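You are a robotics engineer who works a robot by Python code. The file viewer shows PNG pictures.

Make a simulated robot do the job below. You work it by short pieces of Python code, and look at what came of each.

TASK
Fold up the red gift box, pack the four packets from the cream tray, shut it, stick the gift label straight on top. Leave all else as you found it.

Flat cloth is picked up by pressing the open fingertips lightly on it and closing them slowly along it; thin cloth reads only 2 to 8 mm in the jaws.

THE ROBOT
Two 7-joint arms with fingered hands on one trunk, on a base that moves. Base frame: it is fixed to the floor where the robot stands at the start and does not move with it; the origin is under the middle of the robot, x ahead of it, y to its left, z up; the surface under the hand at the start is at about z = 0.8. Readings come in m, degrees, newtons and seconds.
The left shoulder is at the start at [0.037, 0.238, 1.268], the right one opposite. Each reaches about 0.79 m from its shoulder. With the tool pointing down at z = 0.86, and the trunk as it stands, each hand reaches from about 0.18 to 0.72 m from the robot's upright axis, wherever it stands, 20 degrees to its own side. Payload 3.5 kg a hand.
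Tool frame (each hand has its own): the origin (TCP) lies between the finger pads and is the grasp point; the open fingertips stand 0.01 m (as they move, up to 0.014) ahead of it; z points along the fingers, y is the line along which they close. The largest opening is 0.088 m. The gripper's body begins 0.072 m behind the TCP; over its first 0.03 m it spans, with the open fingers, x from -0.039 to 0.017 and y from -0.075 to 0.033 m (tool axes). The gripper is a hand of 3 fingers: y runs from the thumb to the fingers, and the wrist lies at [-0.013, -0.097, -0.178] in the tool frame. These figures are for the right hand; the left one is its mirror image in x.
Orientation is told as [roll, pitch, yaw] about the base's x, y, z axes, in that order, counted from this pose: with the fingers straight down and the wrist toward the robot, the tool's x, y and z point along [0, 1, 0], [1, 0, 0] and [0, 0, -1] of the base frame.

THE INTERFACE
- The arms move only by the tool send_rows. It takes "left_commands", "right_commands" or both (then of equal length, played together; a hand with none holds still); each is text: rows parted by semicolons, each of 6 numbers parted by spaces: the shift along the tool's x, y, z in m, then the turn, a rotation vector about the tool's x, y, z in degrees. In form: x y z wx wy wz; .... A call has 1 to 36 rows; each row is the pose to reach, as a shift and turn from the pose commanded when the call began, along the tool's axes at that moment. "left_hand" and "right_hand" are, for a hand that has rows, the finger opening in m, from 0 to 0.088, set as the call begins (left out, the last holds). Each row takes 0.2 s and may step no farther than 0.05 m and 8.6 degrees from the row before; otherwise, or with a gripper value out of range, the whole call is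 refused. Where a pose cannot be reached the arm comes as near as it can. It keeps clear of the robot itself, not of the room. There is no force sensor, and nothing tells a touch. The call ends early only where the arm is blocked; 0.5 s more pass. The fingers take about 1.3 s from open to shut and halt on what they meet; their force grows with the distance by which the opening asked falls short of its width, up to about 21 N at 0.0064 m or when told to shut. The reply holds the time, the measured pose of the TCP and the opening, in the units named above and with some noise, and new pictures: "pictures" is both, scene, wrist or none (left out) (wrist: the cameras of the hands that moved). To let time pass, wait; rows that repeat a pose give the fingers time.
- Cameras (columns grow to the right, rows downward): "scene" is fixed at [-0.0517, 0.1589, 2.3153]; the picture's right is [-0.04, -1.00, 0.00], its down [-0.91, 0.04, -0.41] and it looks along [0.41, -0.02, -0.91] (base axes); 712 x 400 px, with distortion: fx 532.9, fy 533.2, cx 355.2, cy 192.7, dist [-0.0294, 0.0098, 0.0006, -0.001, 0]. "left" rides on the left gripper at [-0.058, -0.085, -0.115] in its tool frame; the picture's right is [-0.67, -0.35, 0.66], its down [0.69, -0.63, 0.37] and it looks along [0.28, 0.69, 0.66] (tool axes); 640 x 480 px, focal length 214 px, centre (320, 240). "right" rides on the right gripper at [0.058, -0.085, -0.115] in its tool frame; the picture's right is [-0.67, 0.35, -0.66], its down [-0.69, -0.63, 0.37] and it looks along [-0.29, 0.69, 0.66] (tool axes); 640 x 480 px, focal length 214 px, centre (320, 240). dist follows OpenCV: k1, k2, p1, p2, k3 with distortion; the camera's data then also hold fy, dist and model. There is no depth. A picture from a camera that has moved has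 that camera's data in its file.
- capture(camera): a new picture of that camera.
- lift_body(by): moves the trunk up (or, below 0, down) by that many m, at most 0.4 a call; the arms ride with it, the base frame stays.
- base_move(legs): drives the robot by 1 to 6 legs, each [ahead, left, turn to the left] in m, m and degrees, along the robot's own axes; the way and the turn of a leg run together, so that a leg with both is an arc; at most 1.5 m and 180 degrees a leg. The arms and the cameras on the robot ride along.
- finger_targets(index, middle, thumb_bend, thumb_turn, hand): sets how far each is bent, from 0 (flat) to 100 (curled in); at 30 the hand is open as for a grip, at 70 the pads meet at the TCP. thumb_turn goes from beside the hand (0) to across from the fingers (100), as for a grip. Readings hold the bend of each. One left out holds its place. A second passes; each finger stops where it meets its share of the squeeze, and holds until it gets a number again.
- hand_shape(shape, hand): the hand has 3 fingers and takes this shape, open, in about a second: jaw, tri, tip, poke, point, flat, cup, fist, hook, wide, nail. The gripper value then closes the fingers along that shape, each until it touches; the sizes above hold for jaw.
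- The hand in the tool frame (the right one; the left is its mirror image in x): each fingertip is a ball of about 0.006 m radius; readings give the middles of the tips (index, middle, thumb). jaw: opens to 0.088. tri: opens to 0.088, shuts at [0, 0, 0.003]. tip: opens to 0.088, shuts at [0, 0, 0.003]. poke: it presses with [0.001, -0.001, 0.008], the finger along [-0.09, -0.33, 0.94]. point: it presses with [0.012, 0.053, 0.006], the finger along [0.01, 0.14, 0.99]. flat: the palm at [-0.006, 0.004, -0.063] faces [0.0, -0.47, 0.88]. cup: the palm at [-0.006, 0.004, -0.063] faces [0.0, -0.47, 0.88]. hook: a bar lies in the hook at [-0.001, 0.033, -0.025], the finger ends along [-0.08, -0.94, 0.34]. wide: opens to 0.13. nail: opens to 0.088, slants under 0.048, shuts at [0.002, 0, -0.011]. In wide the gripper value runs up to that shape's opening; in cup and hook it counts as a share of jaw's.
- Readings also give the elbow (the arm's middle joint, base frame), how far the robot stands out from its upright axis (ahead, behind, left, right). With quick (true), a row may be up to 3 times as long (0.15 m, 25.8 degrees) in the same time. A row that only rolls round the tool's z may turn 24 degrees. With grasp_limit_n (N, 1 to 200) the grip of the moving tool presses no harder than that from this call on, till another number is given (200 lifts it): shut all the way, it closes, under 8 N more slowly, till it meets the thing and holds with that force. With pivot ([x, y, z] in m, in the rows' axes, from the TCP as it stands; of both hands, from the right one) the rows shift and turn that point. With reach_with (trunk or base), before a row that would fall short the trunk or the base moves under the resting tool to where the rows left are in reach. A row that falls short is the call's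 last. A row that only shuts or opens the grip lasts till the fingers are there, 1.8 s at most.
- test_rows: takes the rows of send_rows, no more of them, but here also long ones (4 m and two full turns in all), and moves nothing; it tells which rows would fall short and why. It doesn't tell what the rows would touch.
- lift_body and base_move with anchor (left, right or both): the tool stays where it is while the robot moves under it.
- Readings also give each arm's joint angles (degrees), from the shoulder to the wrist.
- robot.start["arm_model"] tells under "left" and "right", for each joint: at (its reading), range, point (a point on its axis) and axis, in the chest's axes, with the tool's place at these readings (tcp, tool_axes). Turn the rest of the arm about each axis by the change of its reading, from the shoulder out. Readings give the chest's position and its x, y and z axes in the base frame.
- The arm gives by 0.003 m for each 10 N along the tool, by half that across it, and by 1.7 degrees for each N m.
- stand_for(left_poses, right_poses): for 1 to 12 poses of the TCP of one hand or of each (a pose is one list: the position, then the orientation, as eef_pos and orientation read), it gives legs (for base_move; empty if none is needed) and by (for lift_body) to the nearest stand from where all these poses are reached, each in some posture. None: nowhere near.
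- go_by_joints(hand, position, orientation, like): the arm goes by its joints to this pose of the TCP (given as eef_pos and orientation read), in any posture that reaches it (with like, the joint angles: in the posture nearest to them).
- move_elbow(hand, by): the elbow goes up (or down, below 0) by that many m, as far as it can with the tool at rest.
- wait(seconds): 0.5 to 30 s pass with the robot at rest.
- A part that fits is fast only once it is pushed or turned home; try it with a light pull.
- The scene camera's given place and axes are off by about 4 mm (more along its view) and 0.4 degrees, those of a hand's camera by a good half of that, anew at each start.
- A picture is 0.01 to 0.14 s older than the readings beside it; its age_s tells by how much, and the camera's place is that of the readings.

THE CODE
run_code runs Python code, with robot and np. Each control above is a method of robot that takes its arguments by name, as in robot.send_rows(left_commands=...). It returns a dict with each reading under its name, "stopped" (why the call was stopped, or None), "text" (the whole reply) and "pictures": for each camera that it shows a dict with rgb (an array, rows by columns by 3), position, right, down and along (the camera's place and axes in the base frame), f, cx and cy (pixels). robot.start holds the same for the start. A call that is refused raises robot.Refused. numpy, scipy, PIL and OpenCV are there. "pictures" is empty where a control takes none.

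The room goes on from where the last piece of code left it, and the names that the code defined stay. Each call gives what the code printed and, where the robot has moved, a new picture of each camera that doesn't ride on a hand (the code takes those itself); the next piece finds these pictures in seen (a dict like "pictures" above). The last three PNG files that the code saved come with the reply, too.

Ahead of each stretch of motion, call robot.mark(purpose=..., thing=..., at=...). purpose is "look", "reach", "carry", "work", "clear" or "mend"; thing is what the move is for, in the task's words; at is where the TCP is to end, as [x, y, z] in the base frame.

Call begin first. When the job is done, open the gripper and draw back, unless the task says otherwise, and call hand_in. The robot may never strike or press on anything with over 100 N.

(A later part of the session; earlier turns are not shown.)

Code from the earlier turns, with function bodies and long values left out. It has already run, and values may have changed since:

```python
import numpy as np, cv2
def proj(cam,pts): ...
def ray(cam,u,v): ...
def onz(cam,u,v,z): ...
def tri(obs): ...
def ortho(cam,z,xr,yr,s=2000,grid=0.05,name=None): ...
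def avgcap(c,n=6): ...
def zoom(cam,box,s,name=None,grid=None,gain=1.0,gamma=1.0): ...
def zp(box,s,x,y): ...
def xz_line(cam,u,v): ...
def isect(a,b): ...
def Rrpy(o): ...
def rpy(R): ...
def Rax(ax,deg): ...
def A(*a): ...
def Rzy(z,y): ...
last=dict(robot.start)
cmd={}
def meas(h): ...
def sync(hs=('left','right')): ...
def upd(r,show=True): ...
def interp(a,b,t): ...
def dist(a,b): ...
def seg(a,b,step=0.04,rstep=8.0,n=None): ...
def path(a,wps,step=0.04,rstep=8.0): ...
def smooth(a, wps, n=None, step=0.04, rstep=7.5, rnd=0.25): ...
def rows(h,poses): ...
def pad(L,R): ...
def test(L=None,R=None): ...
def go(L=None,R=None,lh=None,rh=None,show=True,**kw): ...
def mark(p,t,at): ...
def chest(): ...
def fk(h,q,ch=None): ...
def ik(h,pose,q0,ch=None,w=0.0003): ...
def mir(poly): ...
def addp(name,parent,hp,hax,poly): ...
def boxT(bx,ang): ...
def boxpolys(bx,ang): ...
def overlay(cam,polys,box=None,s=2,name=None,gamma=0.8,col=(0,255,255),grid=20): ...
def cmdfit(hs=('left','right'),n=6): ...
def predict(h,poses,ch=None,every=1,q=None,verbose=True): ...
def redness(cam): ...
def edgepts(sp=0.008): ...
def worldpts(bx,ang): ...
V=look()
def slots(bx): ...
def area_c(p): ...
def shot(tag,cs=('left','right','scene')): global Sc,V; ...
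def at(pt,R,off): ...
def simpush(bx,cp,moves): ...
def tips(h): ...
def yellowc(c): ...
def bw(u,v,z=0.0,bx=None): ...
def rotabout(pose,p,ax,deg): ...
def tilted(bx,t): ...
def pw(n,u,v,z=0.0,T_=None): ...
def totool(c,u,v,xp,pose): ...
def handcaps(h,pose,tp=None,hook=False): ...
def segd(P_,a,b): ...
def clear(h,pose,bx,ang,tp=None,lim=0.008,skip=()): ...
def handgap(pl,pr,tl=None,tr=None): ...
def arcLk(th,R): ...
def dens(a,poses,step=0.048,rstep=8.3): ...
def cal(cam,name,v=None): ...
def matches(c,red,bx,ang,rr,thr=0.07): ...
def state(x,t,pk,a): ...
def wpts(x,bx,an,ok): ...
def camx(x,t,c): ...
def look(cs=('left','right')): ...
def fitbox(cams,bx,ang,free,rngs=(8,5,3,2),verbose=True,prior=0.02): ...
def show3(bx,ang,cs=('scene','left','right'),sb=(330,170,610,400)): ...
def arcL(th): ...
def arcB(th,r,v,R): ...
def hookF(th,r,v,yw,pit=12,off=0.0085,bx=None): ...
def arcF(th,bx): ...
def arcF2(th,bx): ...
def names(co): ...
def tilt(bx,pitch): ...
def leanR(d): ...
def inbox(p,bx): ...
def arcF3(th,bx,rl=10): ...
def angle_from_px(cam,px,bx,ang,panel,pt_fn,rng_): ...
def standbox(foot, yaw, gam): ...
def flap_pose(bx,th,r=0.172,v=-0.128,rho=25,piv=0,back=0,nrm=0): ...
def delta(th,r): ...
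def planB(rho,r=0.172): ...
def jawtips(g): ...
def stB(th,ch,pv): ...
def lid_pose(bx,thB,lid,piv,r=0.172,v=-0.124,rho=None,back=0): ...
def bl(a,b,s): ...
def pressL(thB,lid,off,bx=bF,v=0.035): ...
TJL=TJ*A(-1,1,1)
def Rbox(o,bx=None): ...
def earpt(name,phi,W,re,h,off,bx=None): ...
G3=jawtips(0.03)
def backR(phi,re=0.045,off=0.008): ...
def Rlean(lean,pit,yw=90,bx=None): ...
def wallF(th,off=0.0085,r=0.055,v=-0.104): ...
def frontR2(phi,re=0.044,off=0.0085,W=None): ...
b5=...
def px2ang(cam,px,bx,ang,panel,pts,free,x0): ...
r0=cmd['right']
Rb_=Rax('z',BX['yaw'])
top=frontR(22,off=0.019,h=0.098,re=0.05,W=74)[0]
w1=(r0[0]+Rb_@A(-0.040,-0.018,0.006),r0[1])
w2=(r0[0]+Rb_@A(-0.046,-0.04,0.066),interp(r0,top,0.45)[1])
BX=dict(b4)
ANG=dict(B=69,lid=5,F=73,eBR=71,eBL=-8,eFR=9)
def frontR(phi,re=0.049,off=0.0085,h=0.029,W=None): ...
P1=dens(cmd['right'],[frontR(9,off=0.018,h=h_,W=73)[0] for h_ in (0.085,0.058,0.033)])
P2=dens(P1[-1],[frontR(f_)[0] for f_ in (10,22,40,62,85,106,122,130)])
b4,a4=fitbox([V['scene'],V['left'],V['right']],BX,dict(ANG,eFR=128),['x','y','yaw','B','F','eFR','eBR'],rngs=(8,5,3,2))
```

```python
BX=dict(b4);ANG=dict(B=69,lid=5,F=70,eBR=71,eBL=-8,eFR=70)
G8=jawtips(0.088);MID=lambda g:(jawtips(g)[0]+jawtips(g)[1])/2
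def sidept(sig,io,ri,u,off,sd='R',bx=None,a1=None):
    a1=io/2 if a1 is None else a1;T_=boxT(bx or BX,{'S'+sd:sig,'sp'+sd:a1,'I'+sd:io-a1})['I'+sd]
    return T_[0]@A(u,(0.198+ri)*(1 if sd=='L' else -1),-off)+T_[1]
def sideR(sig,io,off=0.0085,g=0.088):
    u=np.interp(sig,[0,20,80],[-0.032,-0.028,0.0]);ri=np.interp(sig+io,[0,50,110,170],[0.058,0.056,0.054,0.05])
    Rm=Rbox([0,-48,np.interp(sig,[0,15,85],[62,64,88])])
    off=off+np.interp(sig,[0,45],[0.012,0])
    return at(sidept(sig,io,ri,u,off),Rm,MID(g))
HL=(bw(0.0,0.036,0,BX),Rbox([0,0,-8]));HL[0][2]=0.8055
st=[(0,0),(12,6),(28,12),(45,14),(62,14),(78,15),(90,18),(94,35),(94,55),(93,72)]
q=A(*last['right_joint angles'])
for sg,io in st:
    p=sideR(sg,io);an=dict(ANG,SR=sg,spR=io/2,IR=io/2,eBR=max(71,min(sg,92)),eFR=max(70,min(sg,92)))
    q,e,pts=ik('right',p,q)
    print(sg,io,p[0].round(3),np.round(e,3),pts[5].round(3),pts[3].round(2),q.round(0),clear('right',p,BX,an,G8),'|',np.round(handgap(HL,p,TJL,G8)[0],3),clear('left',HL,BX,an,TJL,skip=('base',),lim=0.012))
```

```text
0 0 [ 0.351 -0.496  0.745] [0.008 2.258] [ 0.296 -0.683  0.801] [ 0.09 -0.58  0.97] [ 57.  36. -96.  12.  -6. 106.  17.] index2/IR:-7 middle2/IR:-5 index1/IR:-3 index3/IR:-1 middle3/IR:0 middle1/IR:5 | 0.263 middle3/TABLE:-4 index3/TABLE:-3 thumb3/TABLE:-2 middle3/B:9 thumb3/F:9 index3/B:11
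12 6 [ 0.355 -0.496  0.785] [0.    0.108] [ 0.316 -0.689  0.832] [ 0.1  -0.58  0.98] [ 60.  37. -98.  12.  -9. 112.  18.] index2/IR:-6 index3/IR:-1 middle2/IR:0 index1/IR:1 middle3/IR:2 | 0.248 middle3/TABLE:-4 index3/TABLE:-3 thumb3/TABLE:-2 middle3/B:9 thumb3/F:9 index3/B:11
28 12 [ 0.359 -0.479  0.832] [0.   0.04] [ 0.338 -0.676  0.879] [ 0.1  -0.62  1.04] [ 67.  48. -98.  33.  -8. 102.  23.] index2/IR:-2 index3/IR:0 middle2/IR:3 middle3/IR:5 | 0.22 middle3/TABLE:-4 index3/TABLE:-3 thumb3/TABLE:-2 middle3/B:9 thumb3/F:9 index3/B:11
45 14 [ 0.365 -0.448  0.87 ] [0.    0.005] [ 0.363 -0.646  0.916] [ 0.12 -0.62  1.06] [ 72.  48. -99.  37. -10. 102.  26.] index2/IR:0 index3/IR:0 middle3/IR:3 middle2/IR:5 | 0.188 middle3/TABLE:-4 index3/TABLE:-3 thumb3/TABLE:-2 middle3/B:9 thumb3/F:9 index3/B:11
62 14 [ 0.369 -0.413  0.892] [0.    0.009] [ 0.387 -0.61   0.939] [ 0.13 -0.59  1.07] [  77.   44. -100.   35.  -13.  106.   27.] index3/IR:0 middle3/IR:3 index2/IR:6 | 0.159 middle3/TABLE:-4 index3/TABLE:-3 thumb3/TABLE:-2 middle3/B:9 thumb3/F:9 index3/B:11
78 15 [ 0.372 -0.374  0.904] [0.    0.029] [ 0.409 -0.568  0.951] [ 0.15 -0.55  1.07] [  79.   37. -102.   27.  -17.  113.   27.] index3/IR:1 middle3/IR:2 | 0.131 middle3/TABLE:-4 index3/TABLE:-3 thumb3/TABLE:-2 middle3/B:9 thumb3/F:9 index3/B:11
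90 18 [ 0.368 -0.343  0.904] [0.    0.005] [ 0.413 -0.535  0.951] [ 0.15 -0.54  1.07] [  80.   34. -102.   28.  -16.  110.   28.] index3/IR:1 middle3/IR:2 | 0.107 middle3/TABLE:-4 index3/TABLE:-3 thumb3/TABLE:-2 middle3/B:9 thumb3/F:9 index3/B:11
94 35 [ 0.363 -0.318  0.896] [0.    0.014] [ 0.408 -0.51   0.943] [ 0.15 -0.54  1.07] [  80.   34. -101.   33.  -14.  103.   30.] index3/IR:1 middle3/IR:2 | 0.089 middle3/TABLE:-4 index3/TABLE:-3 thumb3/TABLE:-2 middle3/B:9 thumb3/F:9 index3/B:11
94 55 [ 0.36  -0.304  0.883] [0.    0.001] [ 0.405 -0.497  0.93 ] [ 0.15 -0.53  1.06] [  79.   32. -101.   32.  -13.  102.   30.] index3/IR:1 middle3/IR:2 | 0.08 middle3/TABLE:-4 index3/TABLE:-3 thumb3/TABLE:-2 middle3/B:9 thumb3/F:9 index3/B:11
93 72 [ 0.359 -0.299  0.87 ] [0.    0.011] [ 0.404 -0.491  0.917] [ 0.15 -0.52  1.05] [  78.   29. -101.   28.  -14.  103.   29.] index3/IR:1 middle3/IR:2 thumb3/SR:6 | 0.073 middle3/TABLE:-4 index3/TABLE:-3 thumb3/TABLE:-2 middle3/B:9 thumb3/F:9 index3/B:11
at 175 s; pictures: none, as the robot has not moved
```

```python
def sideR(sig,io,off=0.0085,g=0.088):
    u=np.interp(sig,[0,20,80],[-0.034,-0.03,0.0]);ri=np.interp(sig+io,[0,50,110,170],[0.058,0.056,0.054,0.05])
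    Rm=Rbox([0,np.interp(sig,[0,40],[-46,-48]),np.interp(sig,[0,15,90],[44,48,86])])
    off=off+np.interp(sig,[0,12,45],[0.02,0.017,0])
    return at(sidept(sig,io,ri,u,off),Rm,MID(g))
r0=cmd['right'];Rb_=Rax('z',BX['yaw'])
under=sideR(0,0,off=0.016)
outp=(under[0]+under[1]@A(0,-0.012,-0.045)*A(1,1,0)+A(0,0,0.004),under[1])
w1=(r0[0]+Rb_@A(0.004,-0.018,0.05),r0[1])
w2=(A(0.335,-0.46,0.90),interp(r0,under,0.6)[1])
w3=(outp[0]+A(-0.004,-0.014,0.06),under[1])
PR=smooth(r0,[w1,w2,w3,outp,under],step=0.04)+[under]
l0=cmd['left']
PL=[l0]*4+smooth(l0,[(l0[0]+A(0,0.002,0.02),l0[1]),(HL[0]+A(0,0,0.022),HL[1]),(HL[0]+A(0,0,0.008),HL[1])],step=0.02)+[(HL[0]+A(0,0,0.003),HL[1]),HL]
PL2,PR2=pad(PL,PR);q=A(*last['right_joint angles'])
for i,(p,q_) in enumerate(zip(PR2,PL2)):
    q,e,pts=ik('right',p,q)
    print(i,p[0].round(3),np.round(e,3),pts[5].round(3),q[3].round(),clear('right',p,BX,ANG,G8 if i>4 else G3,lim=0.014),'|',q_[0].round(3),clear('left',q_,BX,ANG,TJL,skip=('base',)))
for sg,io in st:
    p=sideR(sg,io);an=dict(ANG,SR=sg,spR=io/2,IR=io/2,eBR=max(71,min(sg,92)),eFR=max(70,min(sg,92)))
    q,e,pts=ik('right',p,q)
    print(sg,io,p[0].round(3),np.round(e,3),pts[5].round(3),q[3].round(0),clear('right',p,BX,an,G8))
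print(test(L=PL,R=PR)[:60])
```

```text
0 [ 0.328 -0.287  0.877] [0.    0.001] [ 0.34  -0.444  1.006] 78.0 thumb2/eFR:13 thumb3/eFR:14 | [ 0.327 -0.193  0.806] middle3/TABLE:-4 index3/TABLE:-3 thumb3/F:-2 thumb3/TABLE:-2
1 [ 0.332 -0.316  0.899] [0.    0.002] [ 0.335 -0.477  1.022] 81.0 thumb3/eFR:2 | [ 0.327 -0.193  0.806] middle3/TABLE:-4 index3/TABLE:-3 thumb3/F:-2 thumb3/TABLE:-2
2 [ 0.333 -0.354  0.903] [0.    0.004] [ 0.322 -0.521  1.018] 84.0  | [ 0.327 -0.193  0.806] middle3/TABLE:-4 index3/TABLE:-3 thumb3/F:-2 thumb3/TABLE:-2
3 [ 0.334 -0.392  0.902] [0.    0.005] [ 0.307 -0.564  1.007] 85.0  | [ 0.327 -0.193  0.806] middle3/TABLE:-4 index3/TABLE:-3 thumb3/F:-2 thumb3/TABLE:-2
4 [ 0.333 -0.429  0.895] [0.    0.006] [ 0.29  -0.604  0.989] 85.0  | [ 0.327 -0.192  0.816] thumb3/F:2 middle3/TABLE:7 index3/TABLE:8
5 [ 0.33  -0.464  0.88 ] [0.    0.007] [ 0.271 -0.639  0.963] 84.0  | [ 0.331 -0.182  0.826] 
6 [ 0.325 -0.493  0.856] [0.    0.007] [ 0.251 -0.667  0.929] 81.0  | [ 0.336 -0.171  0.821] 
7 [ 0.319 -0.515  0.826] [0.    0.006] [ 0.233 -0.687  0.89 ] 77.0  | [ 0.336 -0.171  0.814] middle3/TABLE:4 index3/TABLE:5 thumb3/TABLE:6
8 [ 0.315 -0.531  0.792] [0.    0.007] [ 0.218 -0.7    0.849] 70.0  | [ 0.336 -0.171  0.808] middle3/TABLE:-1 index3/TABLE:0 thumb3/TABLE:1
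9 [ 0.315 -0.53   0.755] [0.    0.008] [ 0.215 -0.698  0.809] 61.0 index3/IR:10 | [ 0.336 -0.171  0.806] middle3/TABLE:-4 index3/TABLE:-3 thumb3/TABLE:-2
10 [ 0.33  -0.506  0.733] [0.    0.006] [ 0.229 -0.674  0.787] 54.0 index2/IR:6 index1/IR:7 middle2/IR:12 index3/IR:13 middle1/IR:13 | [ 0.336 -0.171  0.806] middle3/TABLE:-4 index3/TABLE:-3 thumb3/TABLE:-2
11 [ 0.339 -0.492  0.731] [0.    0.001] [ 0.239 -0.66   0.785] 53.0 index1/IR:-1 index2/IR:0 middle1/IR:3 middle2/IR:5 index3/TABLE:8 | [ 0.336 -0.171  0.806] middle3/TABLE:-4 index3/TABLE:-3 thumb3/TABLE:-2
12 [ 0.339 -0.492  0.731] [0. 0.] [ 0.239 -0.66   0.785] 53.0 index1/IR:-1 index2/IR:0 middle1/IR:3 middle2/IR:5 index3/TABLE:8 | [ 0.336 -0.171  0.806] middle3/TABLE:-4 index3/TABLE:-3 thumb3/TABLE:-2
0 0 [ 0.339 -0.492  0.739] [0.    0.003] [ 0.239 -0.66   0.792] 56.0 index1/IR:-8 index2/IR:-7 middle2/IR:-1 middle1/IR:0 index3/IR:7 middle3/IR:8
12 6 [ 0.344 -0.495  0.778] [0.    0.003] [ 0.253 -0.669  0.83 ] 60.0 index1/IR:-4 index2/IR:-3 index3/IR:6 middle2/IR:7
28 12 [ 0.35 -0.48  0.83] [0.    0.005] [ 0.282 -0.665  0.879] 63.0 index2/IR:0 index3/IR:2 index1/IR:4 middle2/IR:8
45 14 [ 0.357 -0.447  0.87 ] [0.    0.007] [ 0.317 -0.64   0.917] 62.0 index2/IR:-2 index3/IR:-1 middle3/IR:4 middle2/IR:5
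62 14 [ 0.363 -0.413  0.892] [0.    0.013] [ 0.353 -0.61   0.939] 55.0 index3/IR:-1 index2/IR:4 middle3/IR:4
78 15 [ 0.369 -0.374  0.904] [0.   0.02] [ 0.386 -0.571  0.951] 45.0 index3/IR:0 middle3/IR:3
90 18 [ 0.367 -0.343  0.904] [0.    0.023] [ 0.405 -0.536  0.951] 36.0 index3/IR:1 middle3/IR:2
94 35 [ 0.362 -0.318  0.896] [0.    0.009] [ 0.4   -0.512  0.943] 40.0 index3/IR:1 middle3/IR:2
94 55 [ 0.359 -0.305  0.883] [0. 0.] [ 0.397 -0.498  0.93 ] 39.0 index3/IR:1 middle3/IR:2
93 72 [ 0.358 -0.299  0.87 ] [0.    0.005] [ 0.396 -0.492  0.917] 36.0 index3/IR:1 middle3/IR:2 thumb3/SR:6
every row is in reach
left fingertips at the last pose, as n
at 177 s; pictures: scene
```

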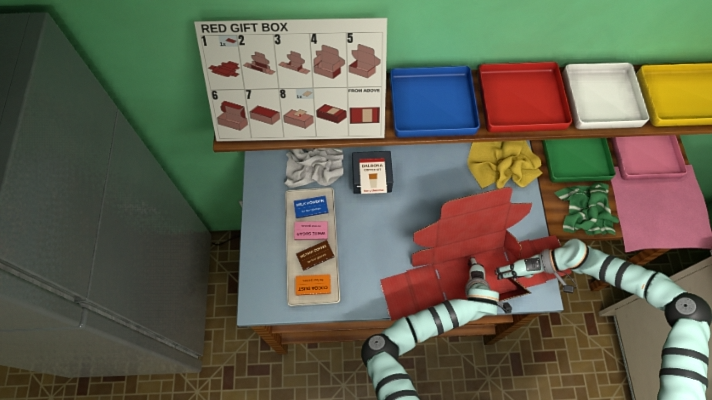

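```python
PR=PR[:-1]
PL=[l0]*4+smooth(l0,[(l0[0]+A(0.005,0.002,0.02),l0[1]),(HL[0]+A(0,0,0.022),HL[1]),(HL[0]+A(0,0,0.008),HL[1])],step=0.02)+[(HL[0]+A(0,0,0.003),HL[1]),HL]
mark('reach','red gift box (right side wall)',under[0])
go(L=PL,R=PR,rh=0.088)
shot('side0')
b4,a4=fitbox([V['scene'],V['left'],V['right']],BX,ANG,['x','y','yaw','B','F','eFR','eBR','SR'],rngs=(8,5,3,2))
show3(b4,a4)
```

```text
t 179.9 stopped None
left [ 0.3359 -0.1711  0.8113] [ 0.1 -1.1  3.4] err mm [-0.5 -0.4  5.8] 1.1deg gap 0.0855 [30.0, 30.0, 30.0, 97.0] q [60.5, 31.3, -60.1, 96.6, 53.2, -98.9, 104.9] elb [0.1096, 0.0978, 0.9869]
right [ 0.3411 -0.492   0.7306] [ -0.1 -46.1  55.4] err mm [ 1.9  0.3 -0.5] 0.2deg gap 0.0805 [31.0, 30.0, 36.0, 97.0] q [48.7, 54.2, -82.9, 54.8, 14.3, 64.7, 18.6] elb [0.0394, -0.6663, 0.9965]
  | left joints allow a turn about the tool's z of: [140.0, -80.0] / right joints allow a turn about the tool's z of: [50.0, -50.0]
fit {'x': 0.3428, 'y': -0.2061, 'z': 0.8017, 'yaw': 11.9} {'B': 69.3, 'lid': 5.0, 'F': 66.5, 'eBR': 70.6, 'eBL': -8.0, 'eFR': 71.7, 'SR': 0.4} n [157, 20, 77] med 0.34
at 180 s; pictures: scene, a.png, l.png, r.png
```

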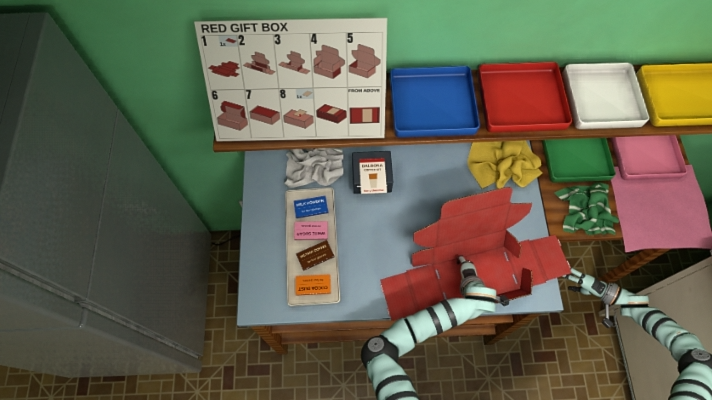

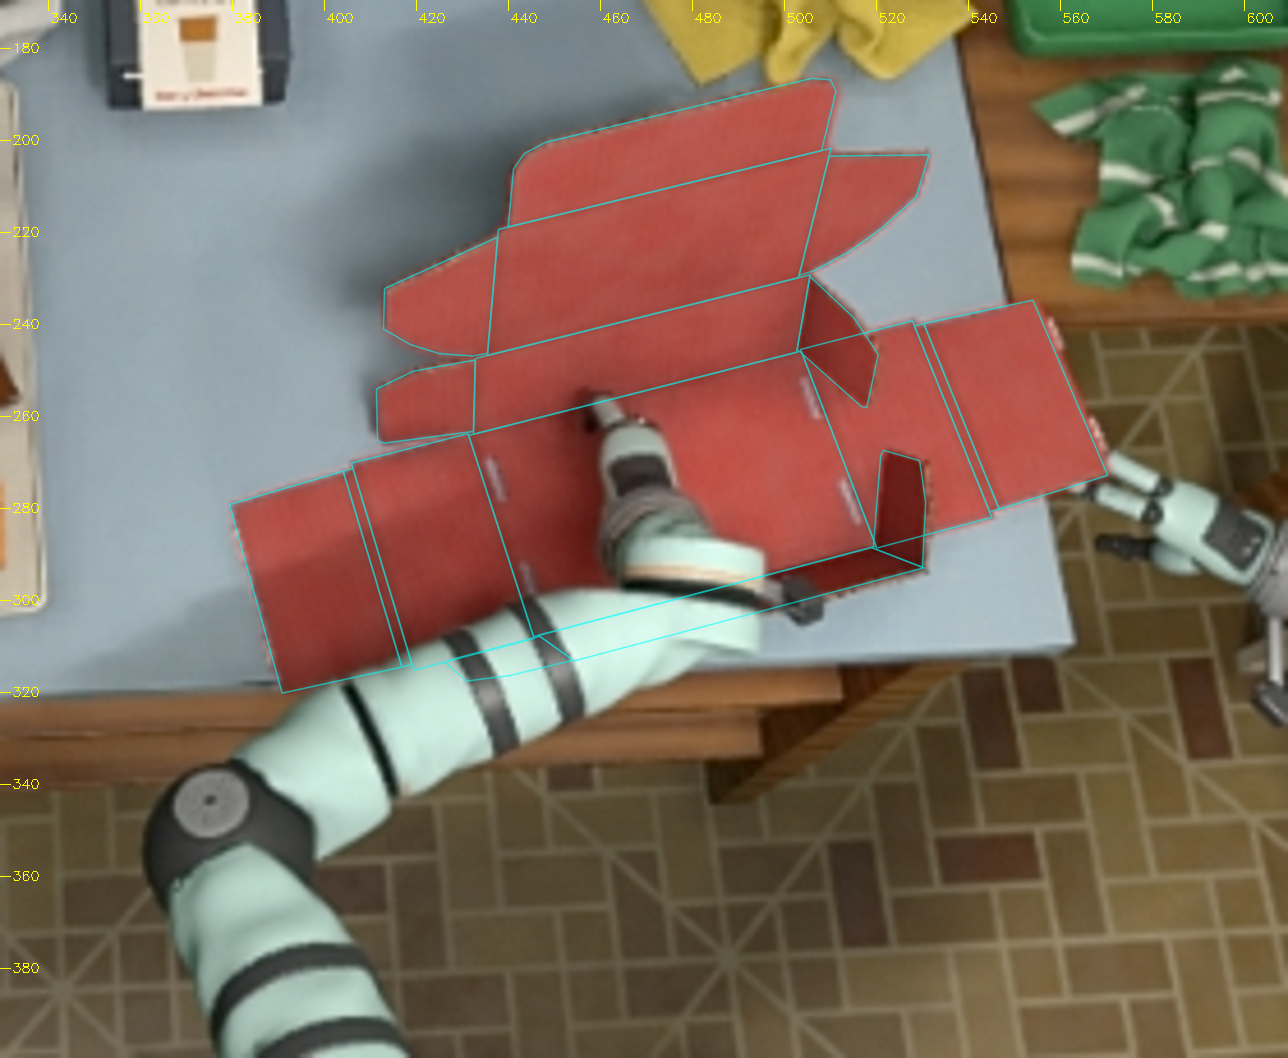

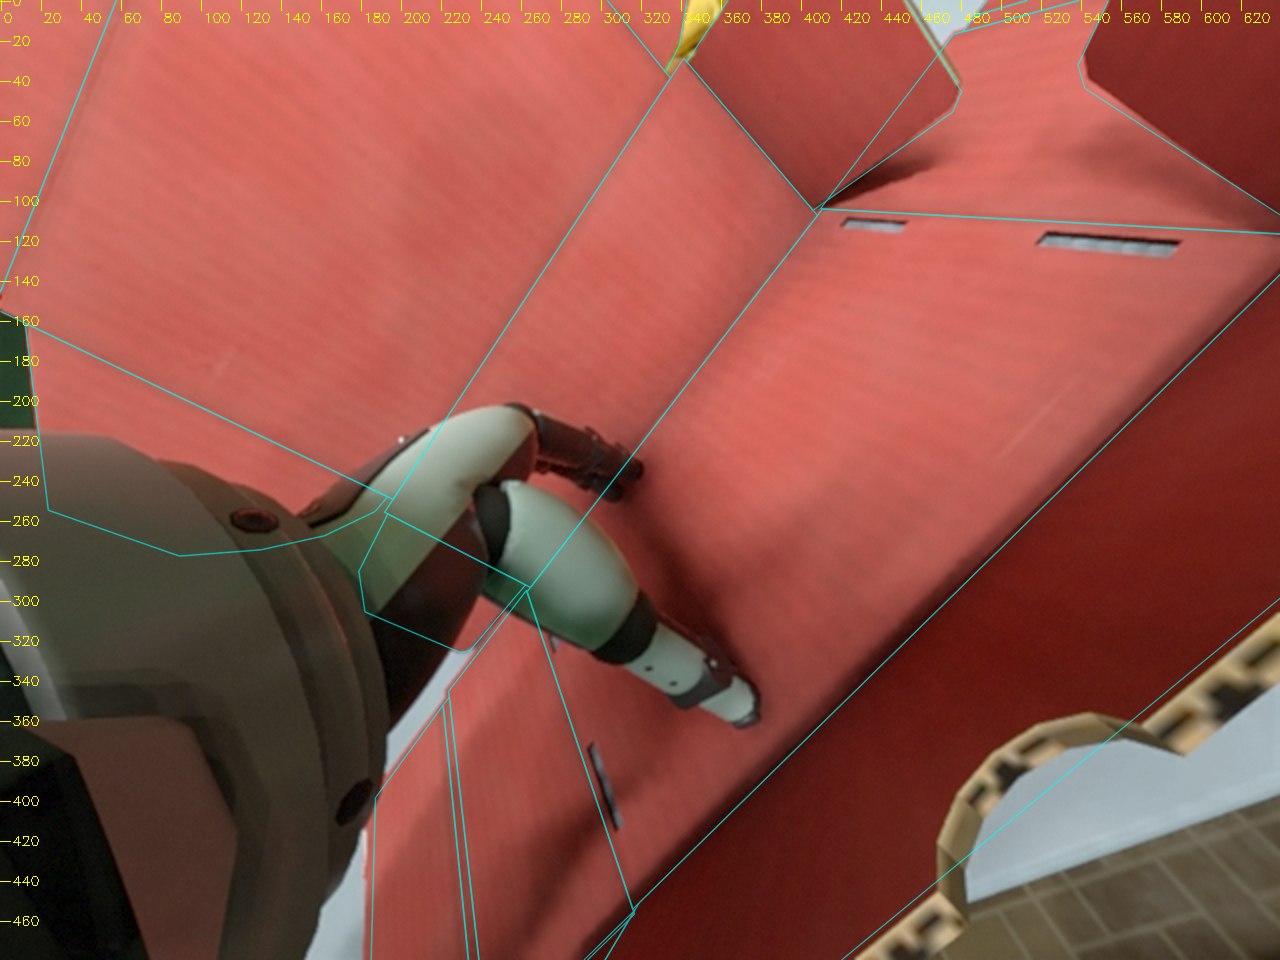

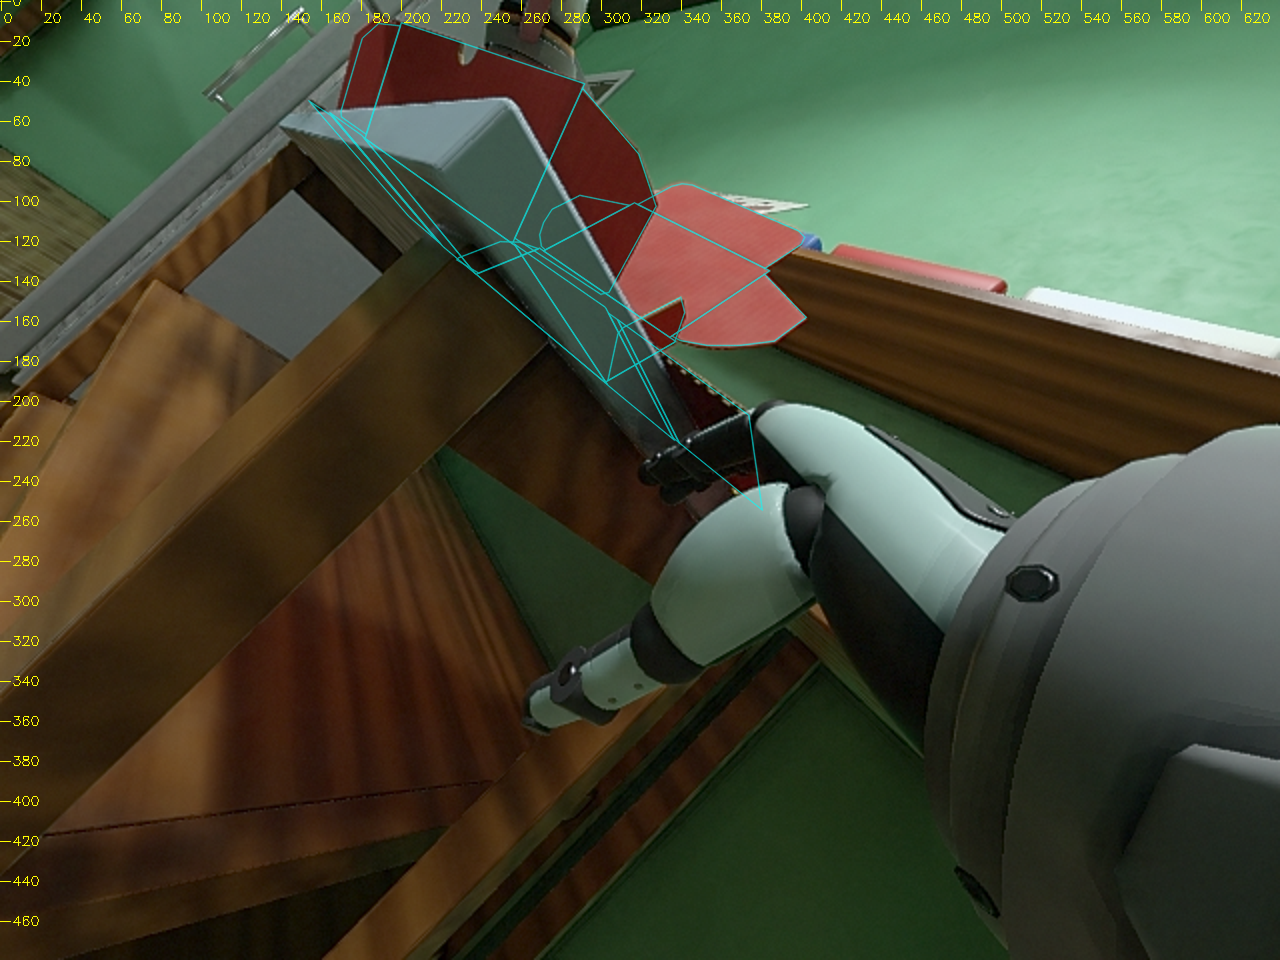

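```python
BX=dict(b4);ANG=dict(B=69,lid=5,F=68,eBR=71,eBL=-8,eFR=72)
def sideR(sig,io,off=0.0085,g=0.088):
    u=np.interp(sig,[0,12,30,70],[-0.032,-0.024,-0.010,0.0]);ri=np.interp(sig+io,[0,50,110,170],[0.058,0.055,0.054,0.05])
    Rm=Rbox([0,np.interp(sig,[0,40],[-46,-48]),np.interp(sig,[0,12,90],[46,53,86])])
    off=off+np.interp(sig,[0,12,45],[0.02,0.017,0])
    return at(sidept(sig,io,ri,u,off),Rm,MID(g))
PR=dens(cmd['right'],[sideR(sg,io) for sg,io in ((3,2),(12,8),(23,14),(36,16),(50,16),(64,16),(77,17),(86,19),(90,22))])
for p in PR: print(p[0].round(3),clear('right',p,BX,dict(ANG,SR=120),G8,lim=0.012,skip=('SR','spR','IR')))
mark('work','red gift box (raise the right side wall)',PR[-1][0])
go(R=PR)
shot('side1')
b4,a4=fitbox([V['scene'],V['left'],V['right']],BX,dict(ANG,SR=90,spR=10,IR=10,eBR=90,eFR=90),['x','y','yaw','B','F','SR','spR'],rngs=(8,5,3,2))
show3(b4,a4)
```

```text
[ 0.347 -0.495  0.749] index3/TABLE:10
[ 0.355 -0.495  0.78 ] 
[ 0.364 -0.484  0.818] 
[ 0.37  -0.462  0.852] 
[ 0.371 -0.434  0.878] 
[ 0.372 -0.405  0.894] 
[ 0.37  -0.374  0.903] 
[ 0.368 -0.351  0.905] 
[ 0.366 -0.339  0.903] 
t 182.9 stopped None
left [ 0.336  -0.171   0.8116] [ 0.  -1.3  3.3] err mm [-0.4 -0.3  6.1] 1.3deg gap 0.084 [30.0, 30.0, 11.0, 97.0] q [60.5, 31.3, -60.2, 96.7, 53.1, -98.9, 105.0] elb [0.109, 0.0998, 0.9877]
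right [ 0.3664 -0.3388  0.9053] [ -0.2 -48.   98. ] err mm [0.2 0.  1.9] 0.1deg gap 0.0807 [32.0, 30.0, 36.0, 97.0] q [79.3, 39.5, -95.1, 38.9, -16.8, 100.1, 33.0] elb [0.1449, -0.5623, 1.0734]
  | right joints allow a turn about the tool's z of: [120.0, -10.0]
fit {'x': 0.3444, 'y': -0.2092, 'z': 0.8017, 'yaw': 12.0} {'B': 69.3, 'lid': 5.0, 'F': 66.3, 'eBR': 90.0, 'eBL': -8.0, 'eFR': 90.0, 'SR': 93.8, 'spR': 7.0, 'IR': 10.0} n [207, 10, 93] med 0.30
at 183 s; pictures: scene, a.png, l.png, r.png
```

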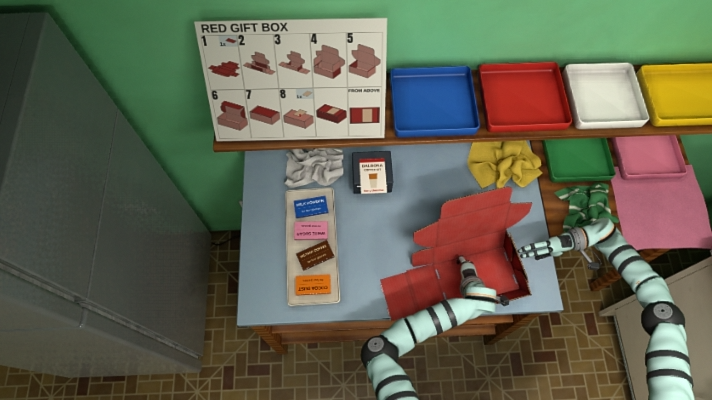

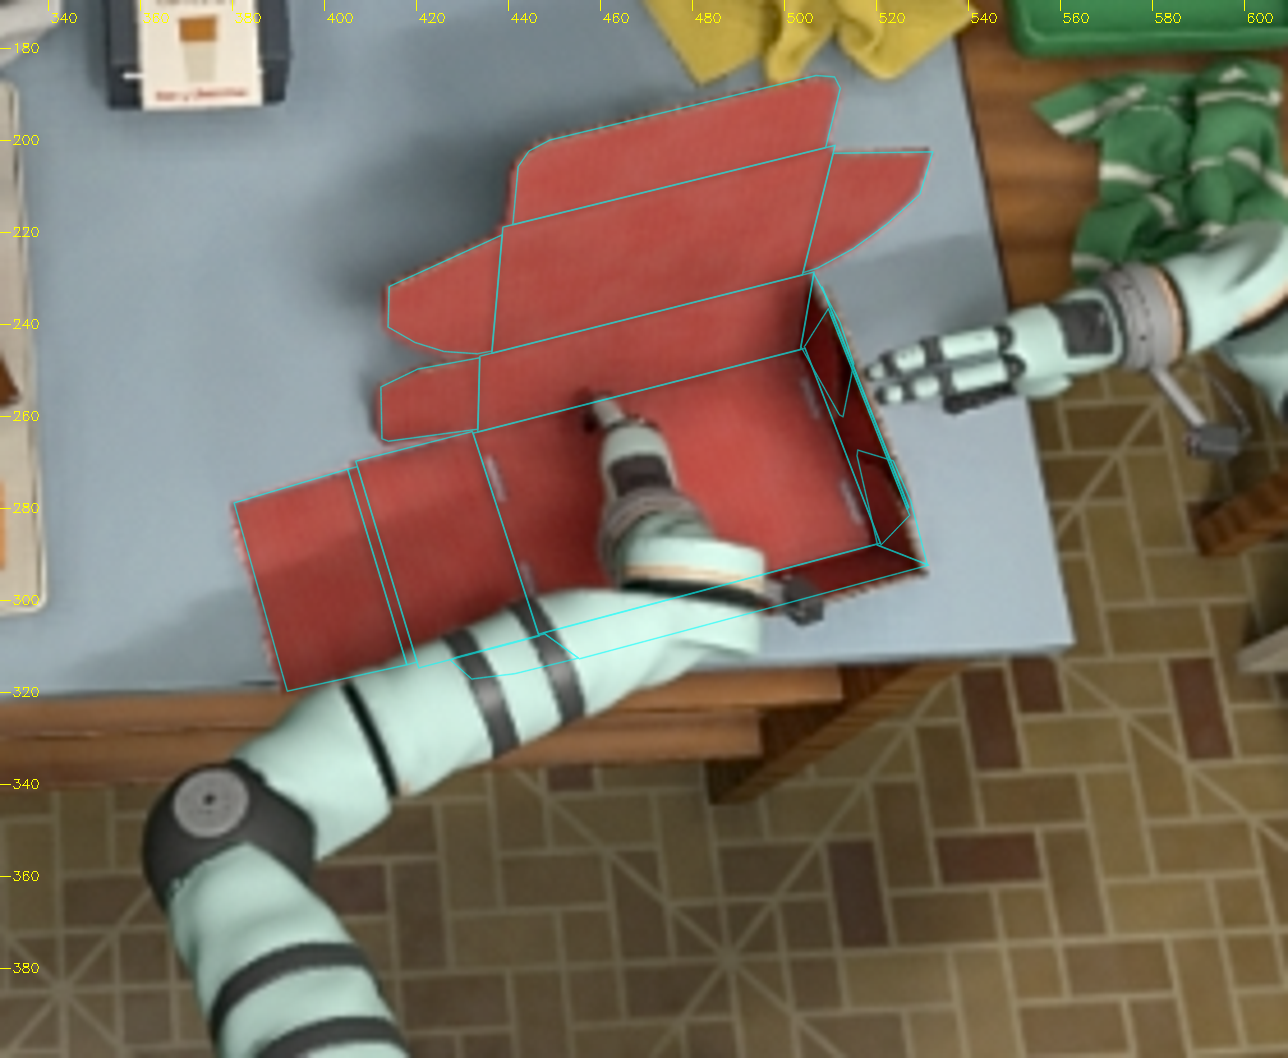

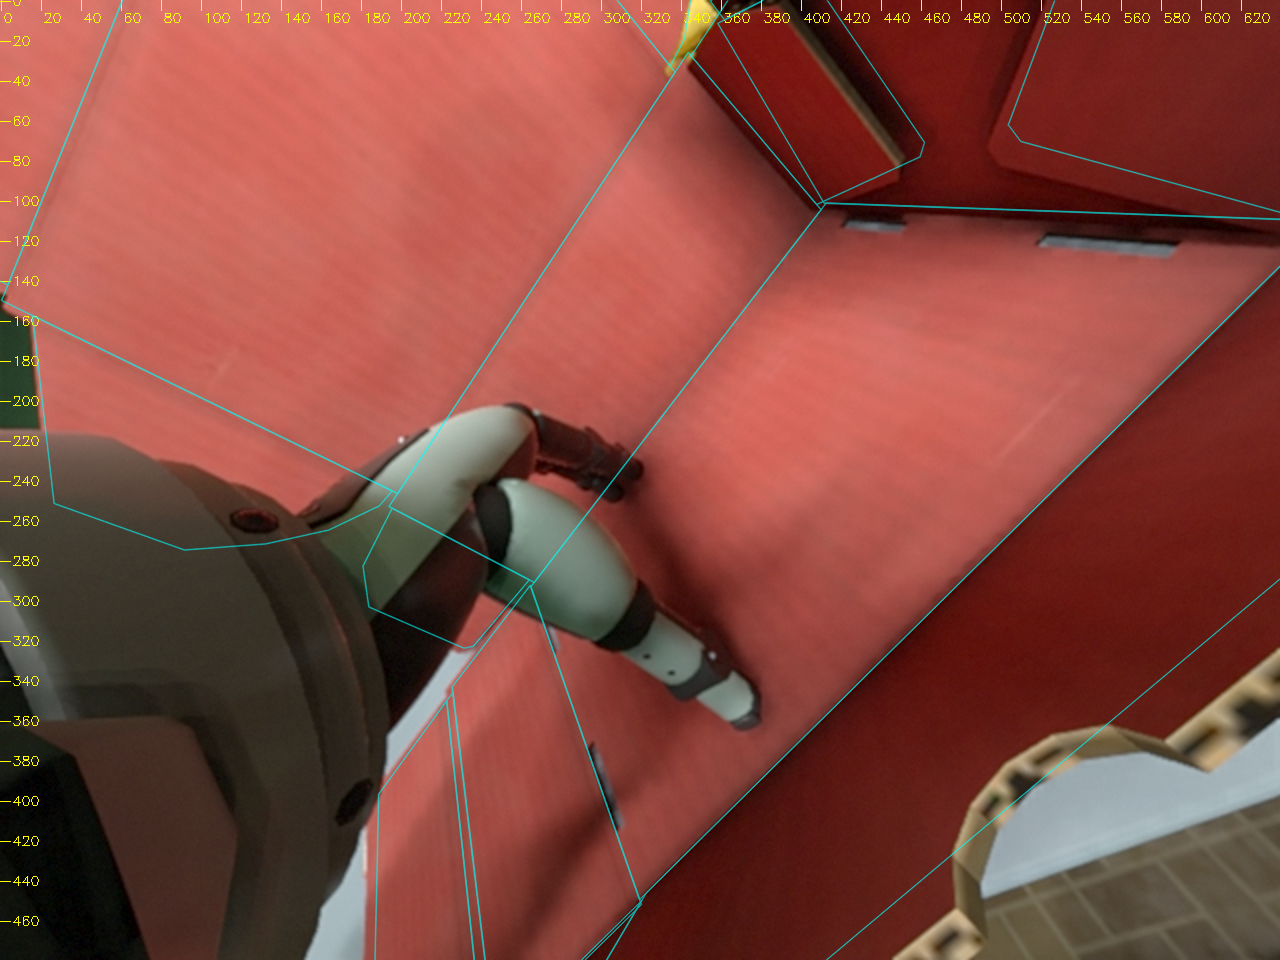

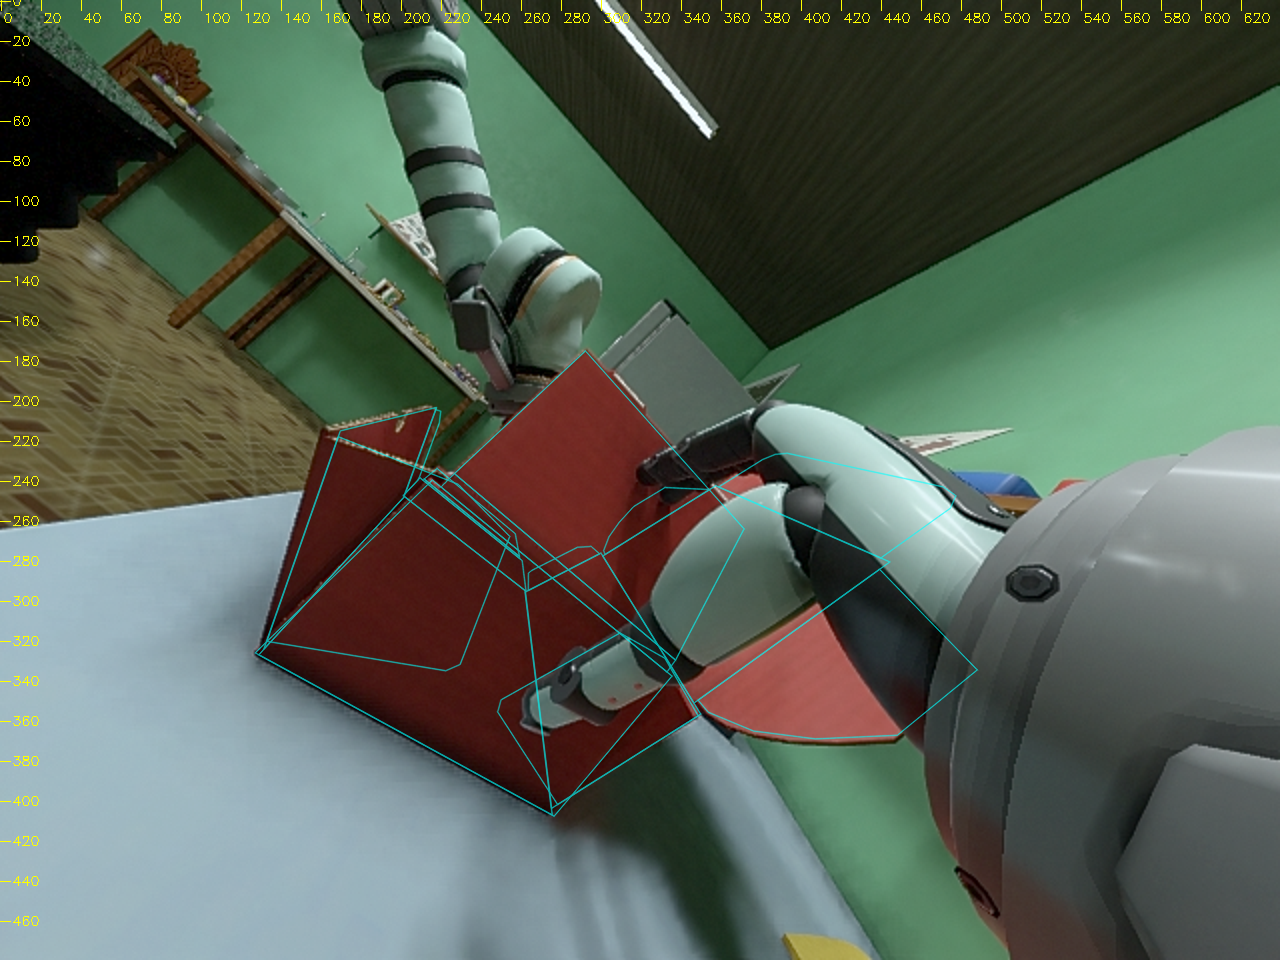

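```python
BX=dict(b4)
PR=dens(cmd['right'],[sideR(sg,io) for sg,io in ((94,32),(95,46),(95,60))])
mark('work','red gift box (roll the right inner wall over)',PR[-1][0])
go(R=PR)
shot('side2')
for ini in ((100,22,22),(108,14,14)):
    b4,a4=fitbox([V['scene'],V['left'],V['right']],BX,dict(ANG,SR=ini[0],spR=ini[1],IR=ini[2],eBR=110,eFR=110),['x','y','yaw','B','F','SR','spR'],rngs=(10,8,5,3,2))
show3(b4,a4)
```

```text
t 184.7 stopped None
left [ 0.3358 -0.1711  0.8117] [ 0.  -1.3  3.2] err mm [-0.6 -0.4  6.2] 1.3deg gap 0.0849 [30.0, 30.0, 31.0, 97.0] q [60.5, 31.3, -60.2, 96.6, 53.1, -98.8, 104.9] elb [0.109, 0.0998, 0.9877]
right [ 0.3606 -0.3034  0.8806] [ -0.2 -48.2  98.1] err mm [ 0.8 -0.3  2.4] 0.2deg gap 0.0813 [31.0, 30.0, 36.0, 97.0] q [77.5, 35.0, -94.0, 38.4, -15.4, 95.0, 33.3] elb [0.148, -0.5407, 1.0574]
  | right joints allow a turn about the tool's z of: [210.0, -10.0]
fit {'x': 0.344, 'y': -0.2125, 'z': 0.8017, 'yaw': 12.0} {'B': 69.2, 'lid': 5.0, 'F': 63.6, 'eBR': 110.0, 'eBL': -8.0, 'eFR': 110.0, 'SR': 99.9, 'spR': 26.2, 'IR': 22.0} n [141, 11, 107] med 0.44
fit {'x': 0.344, 'y': -0.2125, 'z': 0.8017, 'yaw': 12.1} {'B': 68.7, 'lid': 5.0, 'F': 63.6, 'eBR': 110.0, 'eBL': -8.0, 'eFR': 110.0, 'SR': 99.7, 'spR': 34.0, 'IR': 14.0} n [144, 11, 109] med 0.56
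at 185 s; pictures: scene, a.png, l.png, r.png
```

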